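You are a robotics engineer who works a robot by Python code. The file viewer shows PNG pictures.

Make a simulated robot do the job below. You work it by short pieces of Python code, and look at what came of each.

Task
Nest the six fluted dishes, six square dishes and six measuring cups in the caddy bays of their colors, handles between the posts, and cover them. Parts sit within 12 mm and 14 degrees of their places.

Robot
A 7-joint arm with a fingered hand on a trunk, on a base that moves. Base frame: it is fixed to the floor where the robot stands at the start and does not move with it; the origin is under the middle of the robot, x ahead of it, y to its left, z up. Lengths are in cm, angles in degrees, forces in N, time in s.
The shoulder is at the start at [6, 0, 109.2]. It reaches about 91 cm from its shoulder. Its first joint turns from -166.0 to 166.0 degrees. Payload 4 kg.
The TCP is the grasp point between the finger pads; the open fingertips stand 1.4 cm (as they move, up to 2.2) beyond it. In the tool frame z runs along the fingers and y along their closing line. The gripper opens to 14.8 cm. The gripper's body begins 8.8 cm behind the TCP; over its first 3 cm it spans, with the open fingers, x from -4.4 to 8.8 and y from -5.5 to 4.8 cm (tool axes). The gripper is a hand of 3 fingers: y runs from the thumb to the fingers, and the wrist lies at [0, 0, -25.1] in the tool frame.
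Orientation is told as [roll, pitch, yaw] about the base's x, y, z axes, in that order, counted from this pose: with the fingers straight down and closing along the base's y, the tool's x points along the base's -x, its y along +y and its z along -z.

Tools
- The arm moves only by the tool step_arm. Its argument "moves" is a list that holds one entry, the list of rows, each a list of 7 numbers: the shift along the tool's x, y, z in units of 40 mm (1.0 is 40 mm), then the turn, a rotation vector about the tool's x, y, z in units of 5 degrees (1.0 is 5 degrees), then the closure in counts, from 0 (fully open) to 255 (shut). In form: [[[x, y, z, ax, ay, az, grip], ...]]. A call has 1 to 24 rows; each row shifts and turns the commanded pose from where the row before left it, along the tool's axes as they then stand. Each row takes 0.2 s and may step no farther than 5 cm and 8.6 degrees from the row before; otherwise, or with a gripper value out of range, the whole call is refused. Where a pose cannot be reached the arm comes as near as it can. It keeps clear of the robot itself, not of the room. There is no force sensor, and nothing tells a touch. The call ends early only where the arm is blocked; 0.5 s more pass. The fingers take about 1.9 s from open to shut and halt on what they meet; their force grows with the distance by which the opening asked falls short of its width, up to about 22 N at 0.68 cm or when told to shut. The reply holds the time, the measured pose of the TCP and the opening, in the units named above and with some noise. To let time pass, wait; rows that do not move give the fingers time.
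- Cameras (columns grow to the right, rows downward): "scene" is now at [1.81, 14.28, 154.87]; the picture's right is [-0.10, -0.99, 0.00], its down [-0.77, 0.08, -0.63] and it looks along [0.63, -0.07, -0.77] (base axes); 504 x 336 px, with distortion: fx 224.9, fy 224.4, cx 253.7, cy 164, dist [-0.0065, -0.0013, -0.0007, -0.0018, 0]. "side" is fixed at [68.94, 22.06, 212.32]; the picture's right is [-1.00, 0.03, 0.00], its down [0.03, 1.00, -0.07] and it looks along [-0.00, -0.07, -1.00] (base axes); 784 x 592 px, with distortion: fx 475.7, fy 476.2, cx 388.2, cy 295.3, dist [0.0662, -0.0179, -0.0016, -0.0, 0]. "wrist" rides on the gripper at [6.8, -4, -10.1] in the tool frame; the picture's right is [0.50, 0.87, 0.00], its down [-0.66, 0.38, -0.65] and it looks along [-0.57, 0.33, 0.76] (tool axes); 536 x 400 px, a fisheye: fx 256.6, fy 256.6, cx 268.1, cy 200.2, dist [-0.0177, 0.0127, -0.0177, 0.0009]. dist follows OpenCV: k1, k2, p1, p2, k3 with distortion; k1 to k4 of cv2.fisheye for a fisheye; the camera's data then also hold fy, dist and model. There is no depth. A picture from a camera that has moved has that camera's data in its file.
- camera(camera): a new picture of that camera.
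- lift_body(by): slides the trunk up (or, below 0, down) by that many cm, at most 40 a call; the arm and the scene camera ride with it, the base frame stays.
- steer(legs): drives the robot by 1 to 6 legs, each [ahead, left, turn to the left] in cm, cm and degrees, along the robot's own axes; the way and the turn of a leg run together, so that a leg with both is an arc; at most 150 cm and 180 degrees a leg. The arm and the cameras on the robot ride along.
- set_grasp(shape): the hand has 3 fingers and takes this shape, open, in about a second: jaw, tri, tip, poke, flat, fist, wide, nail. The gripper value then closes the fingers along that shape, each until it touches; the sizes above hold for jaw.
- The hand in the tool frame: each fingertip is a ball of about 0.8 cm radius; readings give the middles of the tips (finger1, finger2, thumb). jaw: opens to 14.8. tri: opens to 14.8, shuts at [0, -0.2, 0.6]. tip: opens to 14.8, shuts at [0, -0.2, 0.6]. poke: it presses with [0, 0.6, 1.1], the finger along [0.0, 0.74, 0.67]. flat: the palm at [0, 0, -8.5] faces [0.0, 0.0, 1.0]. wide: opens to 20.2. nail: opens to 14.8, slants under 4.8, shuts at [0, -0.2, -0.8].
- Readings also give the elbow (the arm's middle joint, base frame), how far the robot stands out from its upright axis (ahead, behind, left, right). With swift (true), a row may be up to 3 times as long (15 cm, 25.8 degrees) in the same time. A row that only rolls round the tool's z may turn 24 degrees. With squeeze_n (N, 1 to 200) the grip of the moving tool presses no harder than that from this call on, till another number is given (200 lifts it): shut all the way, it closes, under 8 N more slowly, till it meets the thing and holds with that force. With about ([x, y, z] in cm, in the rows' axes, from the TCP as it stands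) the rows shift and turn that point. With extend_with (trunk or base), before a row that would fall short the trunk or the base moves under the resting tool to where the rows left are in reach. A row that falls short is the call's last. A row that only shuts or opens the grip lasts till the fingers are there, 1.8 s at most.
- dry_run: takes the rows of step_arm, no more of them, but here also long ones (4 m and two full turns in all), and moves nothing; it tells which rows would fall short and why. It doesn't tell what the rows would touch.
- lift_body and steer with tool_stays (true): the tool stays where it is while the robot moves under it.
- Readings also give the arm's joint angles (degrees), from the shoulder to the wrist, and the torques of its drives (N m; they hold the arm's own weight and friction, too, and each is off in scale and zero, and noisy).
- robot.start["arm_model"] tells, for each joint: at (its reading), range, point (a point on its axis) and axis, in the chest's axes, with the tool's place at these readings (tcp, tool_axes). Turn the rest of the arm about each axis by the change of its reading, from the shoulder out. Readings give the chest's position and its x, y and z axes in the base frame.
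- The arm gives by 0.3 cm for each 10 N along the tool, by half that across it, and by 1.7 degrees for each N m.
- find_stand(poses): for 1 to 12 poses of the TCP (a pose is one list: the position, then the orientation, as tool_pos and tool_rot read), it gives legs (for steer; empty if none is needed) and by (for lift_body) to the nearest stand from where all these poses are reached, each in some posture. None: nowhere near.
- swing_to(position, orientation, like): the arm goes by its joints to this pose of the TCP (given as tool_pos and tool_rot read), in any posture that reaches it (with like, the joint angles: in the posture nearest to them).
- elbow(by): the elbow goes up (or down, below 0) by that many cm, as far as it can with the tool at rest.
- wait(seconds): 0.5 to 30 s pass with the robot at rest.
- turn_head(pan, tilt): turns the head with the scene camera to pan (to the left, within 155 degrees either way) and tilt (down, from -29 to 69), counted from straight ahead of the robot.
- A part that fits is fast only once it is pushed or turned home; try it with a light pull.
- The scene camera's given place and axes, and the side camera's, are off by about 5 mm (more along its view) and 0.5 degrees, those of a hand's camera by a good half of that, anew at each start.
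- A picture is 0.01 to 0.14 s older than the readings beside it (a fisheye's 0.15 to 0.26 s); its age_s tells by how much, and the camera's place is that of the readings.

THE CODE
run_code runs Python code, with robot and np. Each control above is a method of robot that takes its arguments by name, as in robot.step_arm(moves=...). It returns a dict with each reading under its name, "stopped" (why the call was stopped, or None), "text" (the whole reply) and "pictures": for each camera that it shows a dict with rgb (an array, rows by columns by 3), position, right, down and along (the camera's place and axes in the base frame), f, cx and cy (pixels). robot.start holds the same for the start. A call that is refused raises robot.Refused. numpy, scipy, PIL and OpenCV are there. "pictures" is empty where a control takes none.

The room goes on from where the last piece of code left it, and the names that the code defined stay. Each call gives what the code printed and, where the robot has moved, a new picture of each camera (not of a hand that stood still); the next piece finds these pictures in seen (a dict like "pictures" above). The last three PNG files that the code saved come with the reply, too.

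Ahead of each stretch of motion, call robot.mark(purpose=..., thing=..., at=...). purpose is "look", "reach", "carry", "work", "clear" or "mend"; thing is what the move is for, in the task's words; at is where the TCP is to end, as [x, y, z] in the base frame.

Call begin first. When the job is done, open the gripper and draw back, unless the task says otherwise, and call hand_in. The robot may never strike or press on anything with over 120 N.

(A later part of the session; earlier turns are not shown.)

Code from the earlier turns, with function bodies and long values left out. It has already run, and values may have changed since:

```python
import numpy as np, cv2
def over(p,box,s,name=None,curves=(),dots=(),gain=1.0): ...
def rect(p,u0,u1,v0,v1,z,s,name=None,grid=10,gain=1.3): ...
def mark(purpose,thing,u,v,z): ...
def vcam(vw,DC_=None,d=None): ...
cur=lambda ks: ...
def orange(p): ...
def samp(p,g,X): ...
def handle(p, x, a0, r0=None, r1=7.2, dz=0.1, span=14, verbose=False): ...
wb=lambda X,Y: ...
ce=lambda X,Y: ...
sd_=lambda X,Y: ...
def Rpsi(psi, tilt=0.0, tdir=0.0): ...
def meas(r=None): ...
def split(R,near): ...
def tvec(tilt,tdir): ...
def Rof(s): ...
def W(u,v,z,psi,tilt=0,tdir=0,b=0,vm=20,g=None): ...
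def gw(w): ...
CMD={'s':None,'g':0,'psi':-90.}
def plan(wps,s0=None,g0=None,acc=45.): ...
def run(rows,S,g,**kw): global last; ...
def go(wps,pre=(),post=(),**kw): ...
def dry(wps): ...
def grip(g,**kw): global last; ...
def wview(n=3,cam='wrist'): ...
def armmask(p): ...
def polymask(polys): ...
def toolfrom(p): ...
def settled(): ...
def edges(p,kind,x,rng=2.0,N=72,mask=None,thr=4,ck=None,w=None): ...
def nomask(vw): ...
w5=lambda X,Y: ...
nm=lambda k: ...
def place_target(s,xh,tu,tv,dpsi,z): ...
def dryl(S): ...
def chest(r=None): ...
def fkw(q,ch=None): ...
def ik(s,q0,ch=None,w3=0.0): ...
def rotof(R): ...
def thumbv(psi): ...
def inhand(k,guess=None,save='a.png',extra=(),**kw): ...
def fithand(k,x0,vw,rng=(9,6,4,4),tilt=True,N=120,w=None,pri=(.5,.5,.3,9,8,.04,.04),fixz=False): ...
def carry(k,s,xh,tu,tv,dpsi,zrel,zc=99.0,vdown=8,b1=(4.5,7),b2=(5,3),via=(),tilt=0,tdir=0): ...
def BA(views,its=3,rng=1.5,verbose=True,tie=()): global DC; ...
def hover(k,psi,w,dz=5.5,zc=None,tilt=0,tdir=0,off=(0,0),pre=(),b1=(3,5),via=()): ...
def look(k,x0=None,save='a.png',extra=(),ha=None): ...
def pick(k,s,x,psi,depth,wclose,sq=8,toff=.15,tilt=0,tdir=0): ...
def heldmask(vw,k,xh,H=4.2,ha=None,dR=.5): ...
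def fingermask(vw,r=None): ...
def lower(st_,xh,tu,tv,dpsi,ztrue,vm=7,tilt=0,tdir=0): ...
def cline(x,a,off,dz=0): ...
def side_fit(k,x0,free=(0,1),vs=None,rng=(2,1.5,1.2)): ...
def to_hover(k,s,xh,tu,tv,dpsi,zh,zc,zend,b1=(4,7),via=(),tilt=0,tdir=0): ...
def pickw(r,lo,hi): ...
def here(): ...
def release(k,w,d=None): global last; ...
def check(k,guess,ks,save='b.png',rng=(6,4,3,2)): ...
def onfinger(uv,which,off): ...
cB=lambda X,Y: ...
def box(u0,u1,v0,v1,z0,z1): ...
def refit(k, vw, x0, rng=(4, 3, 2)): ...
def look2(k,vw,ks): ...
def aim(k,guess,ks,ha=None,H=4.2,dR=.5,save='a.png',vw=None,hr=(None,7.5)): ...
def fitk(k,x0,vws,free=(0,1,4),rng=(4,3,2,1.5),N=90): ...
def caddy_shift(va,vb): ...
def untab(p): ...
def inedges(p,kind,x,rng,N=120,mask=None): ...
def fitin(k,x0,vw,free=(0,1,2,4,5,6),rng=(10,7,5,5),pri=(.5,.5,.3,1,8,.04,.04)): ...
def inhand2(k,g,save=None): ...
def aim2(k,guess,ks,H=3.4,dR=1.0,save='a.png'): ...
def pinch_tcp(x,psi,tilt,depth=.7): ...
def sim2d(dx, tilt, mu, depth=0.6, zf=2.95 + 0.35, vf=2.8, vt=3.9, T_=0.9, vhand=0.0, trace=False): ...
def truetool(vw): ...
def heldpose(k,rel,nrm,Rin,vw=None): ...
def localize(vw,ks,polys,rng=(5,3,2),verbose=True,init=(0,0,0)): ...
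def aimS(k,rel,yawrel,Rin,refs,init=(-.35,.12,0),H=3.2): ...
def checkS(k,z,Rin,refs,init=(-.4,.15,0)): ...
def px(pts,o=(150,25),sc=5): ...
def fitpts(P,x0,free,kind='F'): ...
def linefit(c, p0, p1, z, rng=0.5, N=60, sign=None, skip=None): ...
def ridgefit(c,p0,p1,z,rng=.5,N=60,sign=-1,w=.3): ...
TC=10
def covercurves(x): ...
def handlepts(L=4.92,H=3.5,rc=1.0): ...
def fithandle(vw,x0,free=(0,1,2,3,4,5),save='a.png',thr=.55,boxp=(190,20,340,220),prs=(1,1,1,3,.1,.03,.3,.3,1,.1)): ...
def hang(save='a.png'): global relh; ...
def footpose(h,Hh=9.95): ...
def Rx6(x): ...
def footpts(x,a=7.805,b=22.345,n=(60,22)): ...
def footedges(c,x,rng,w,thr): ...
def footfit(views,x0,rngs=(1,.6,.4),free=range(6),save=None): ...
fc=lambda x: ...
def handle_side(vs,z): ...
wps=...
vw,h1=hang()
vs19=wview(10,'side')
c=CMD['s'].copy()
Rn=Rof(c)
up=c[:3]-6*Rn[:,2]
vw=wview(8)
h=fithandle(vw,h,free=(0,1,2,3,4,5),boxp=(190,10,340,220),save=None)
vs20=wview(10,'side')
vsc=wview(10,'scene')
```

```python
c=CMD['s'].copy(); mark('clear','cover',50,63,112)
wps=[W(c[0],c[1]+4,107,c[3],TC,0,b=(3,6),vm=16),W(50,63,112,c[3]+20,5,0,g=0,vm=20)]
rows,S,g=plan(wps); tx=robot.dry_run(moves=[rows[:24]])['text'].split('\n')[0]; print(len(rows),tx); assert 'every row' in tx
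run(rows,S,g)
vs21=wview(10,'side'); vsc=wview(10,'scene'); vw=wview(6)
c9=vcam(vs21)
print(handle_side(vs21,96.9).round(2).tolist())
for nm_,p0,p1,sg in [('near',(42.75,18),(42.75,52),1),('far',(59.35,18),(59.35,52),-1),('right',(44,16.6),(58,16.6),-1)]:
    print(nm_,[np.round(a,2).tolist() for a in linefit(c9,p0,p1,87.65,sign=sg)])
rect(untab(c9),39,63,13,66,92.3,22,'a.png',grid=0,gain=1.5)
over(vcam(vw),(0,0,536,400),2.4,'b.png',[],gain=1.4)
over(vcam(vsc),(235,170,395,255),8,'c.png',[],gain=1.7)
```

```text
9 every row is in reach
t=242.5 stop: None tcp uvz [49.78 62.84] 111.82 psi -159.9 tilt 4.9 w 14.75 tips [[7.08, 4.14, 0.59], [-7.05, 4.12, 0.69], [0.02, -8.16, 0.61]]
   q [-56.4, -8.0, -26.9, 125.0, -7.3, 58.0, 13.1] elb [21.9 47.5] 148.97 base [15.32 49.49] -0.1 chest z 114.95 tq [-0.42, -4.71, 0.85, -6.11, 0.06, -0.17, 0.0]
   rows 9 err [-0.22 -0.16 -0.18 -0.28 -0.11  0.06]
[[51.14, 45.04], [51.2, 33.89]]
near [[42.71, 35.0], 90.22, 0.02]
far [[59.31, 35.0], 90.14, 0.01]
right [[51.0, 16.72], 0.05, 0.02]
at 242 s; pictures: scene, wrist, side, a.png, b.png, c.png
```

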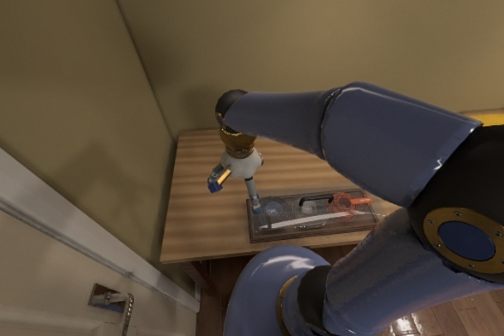

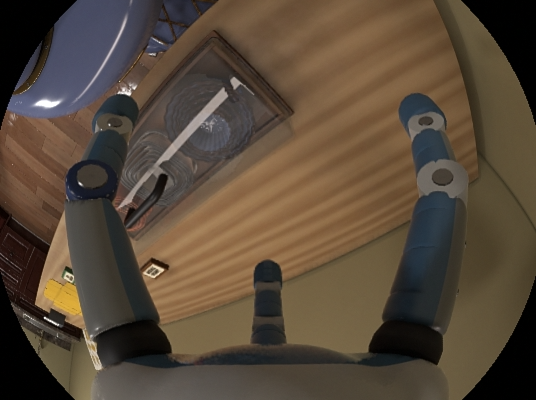

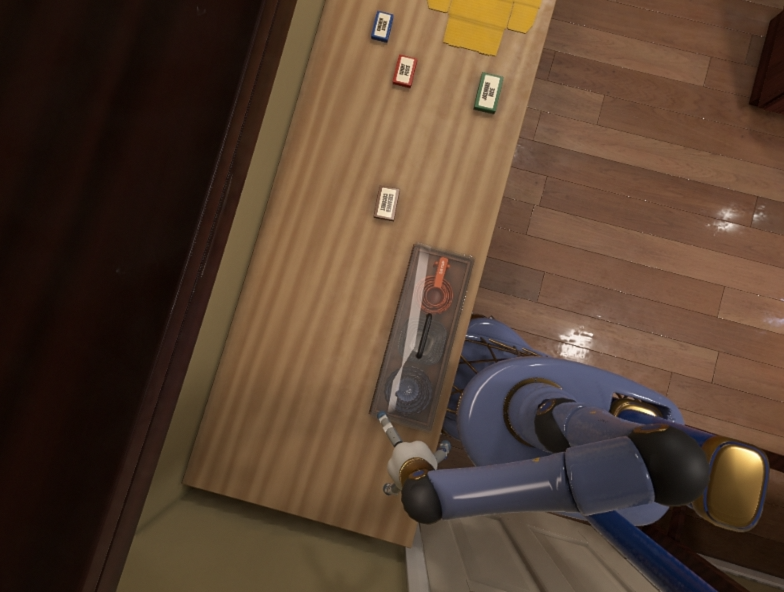

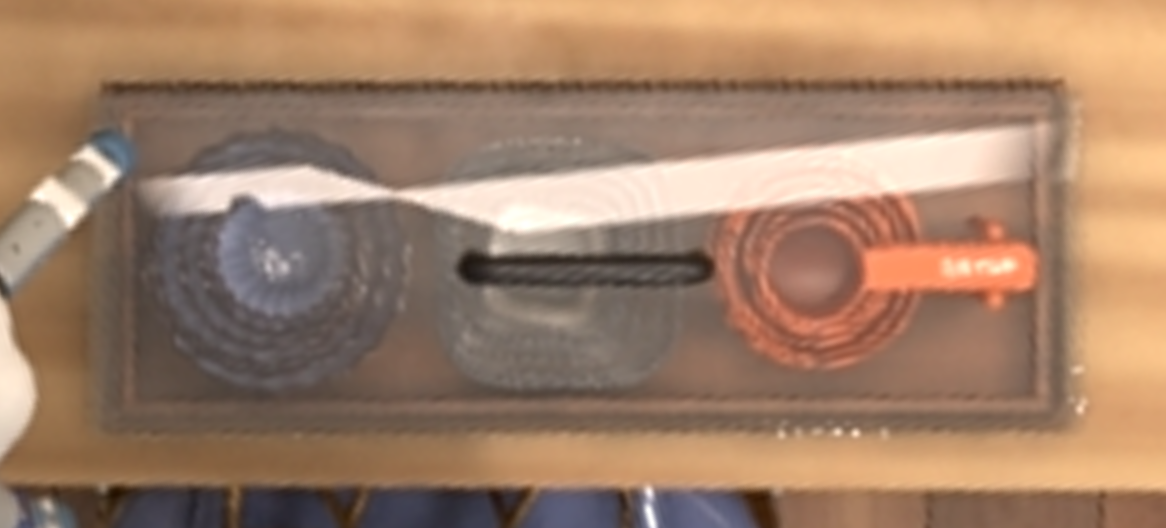

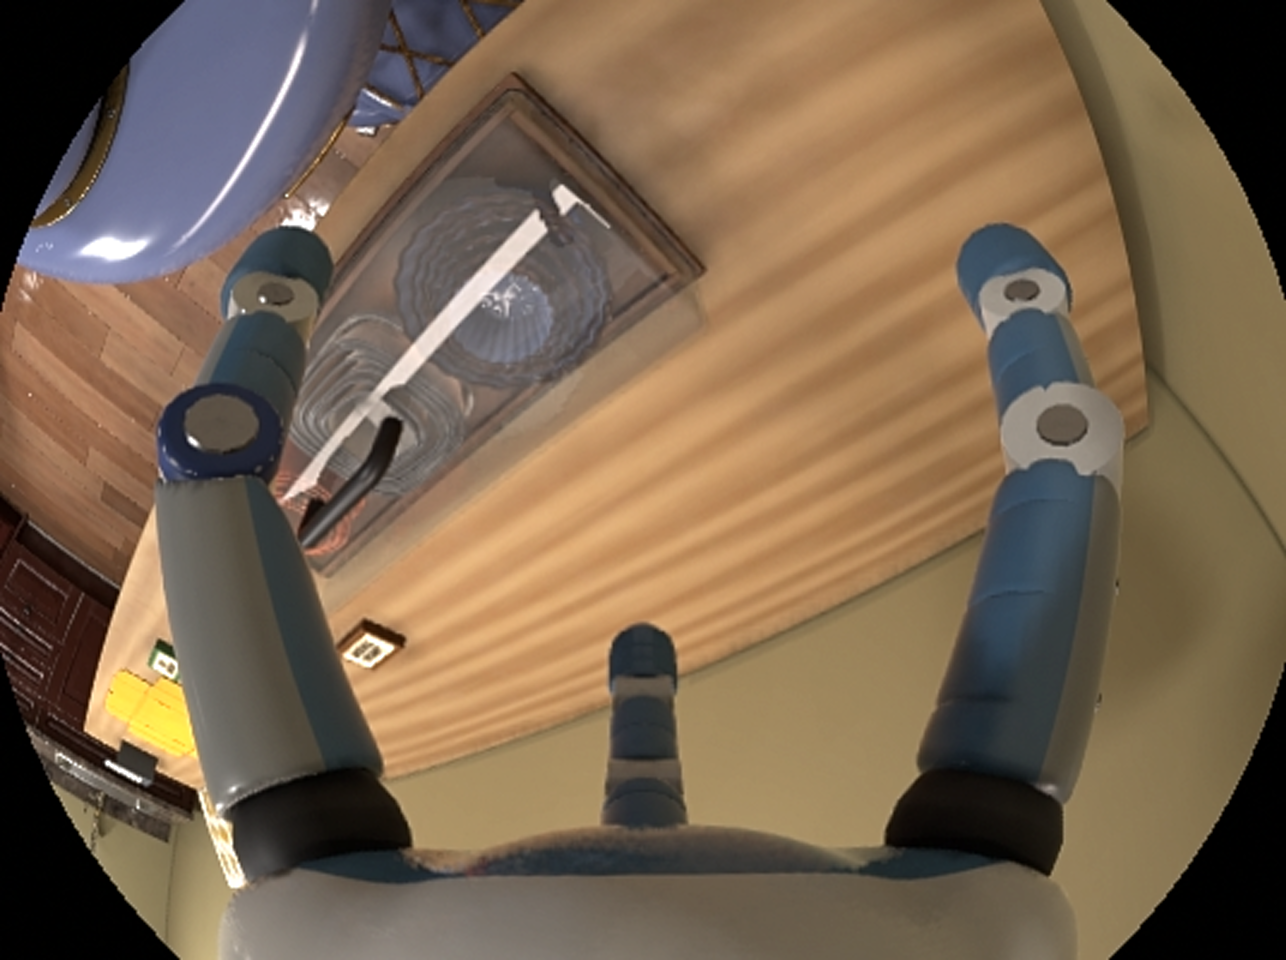

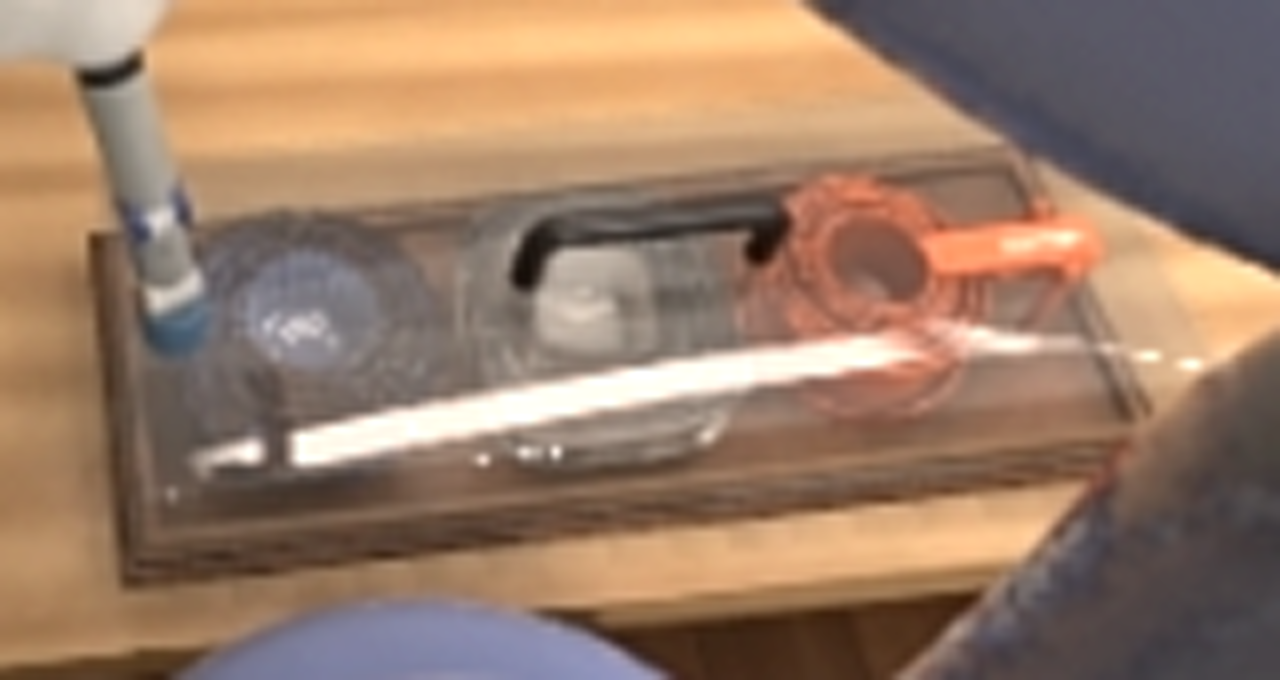

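Request:
hand_in()

```text
Handed in.
```

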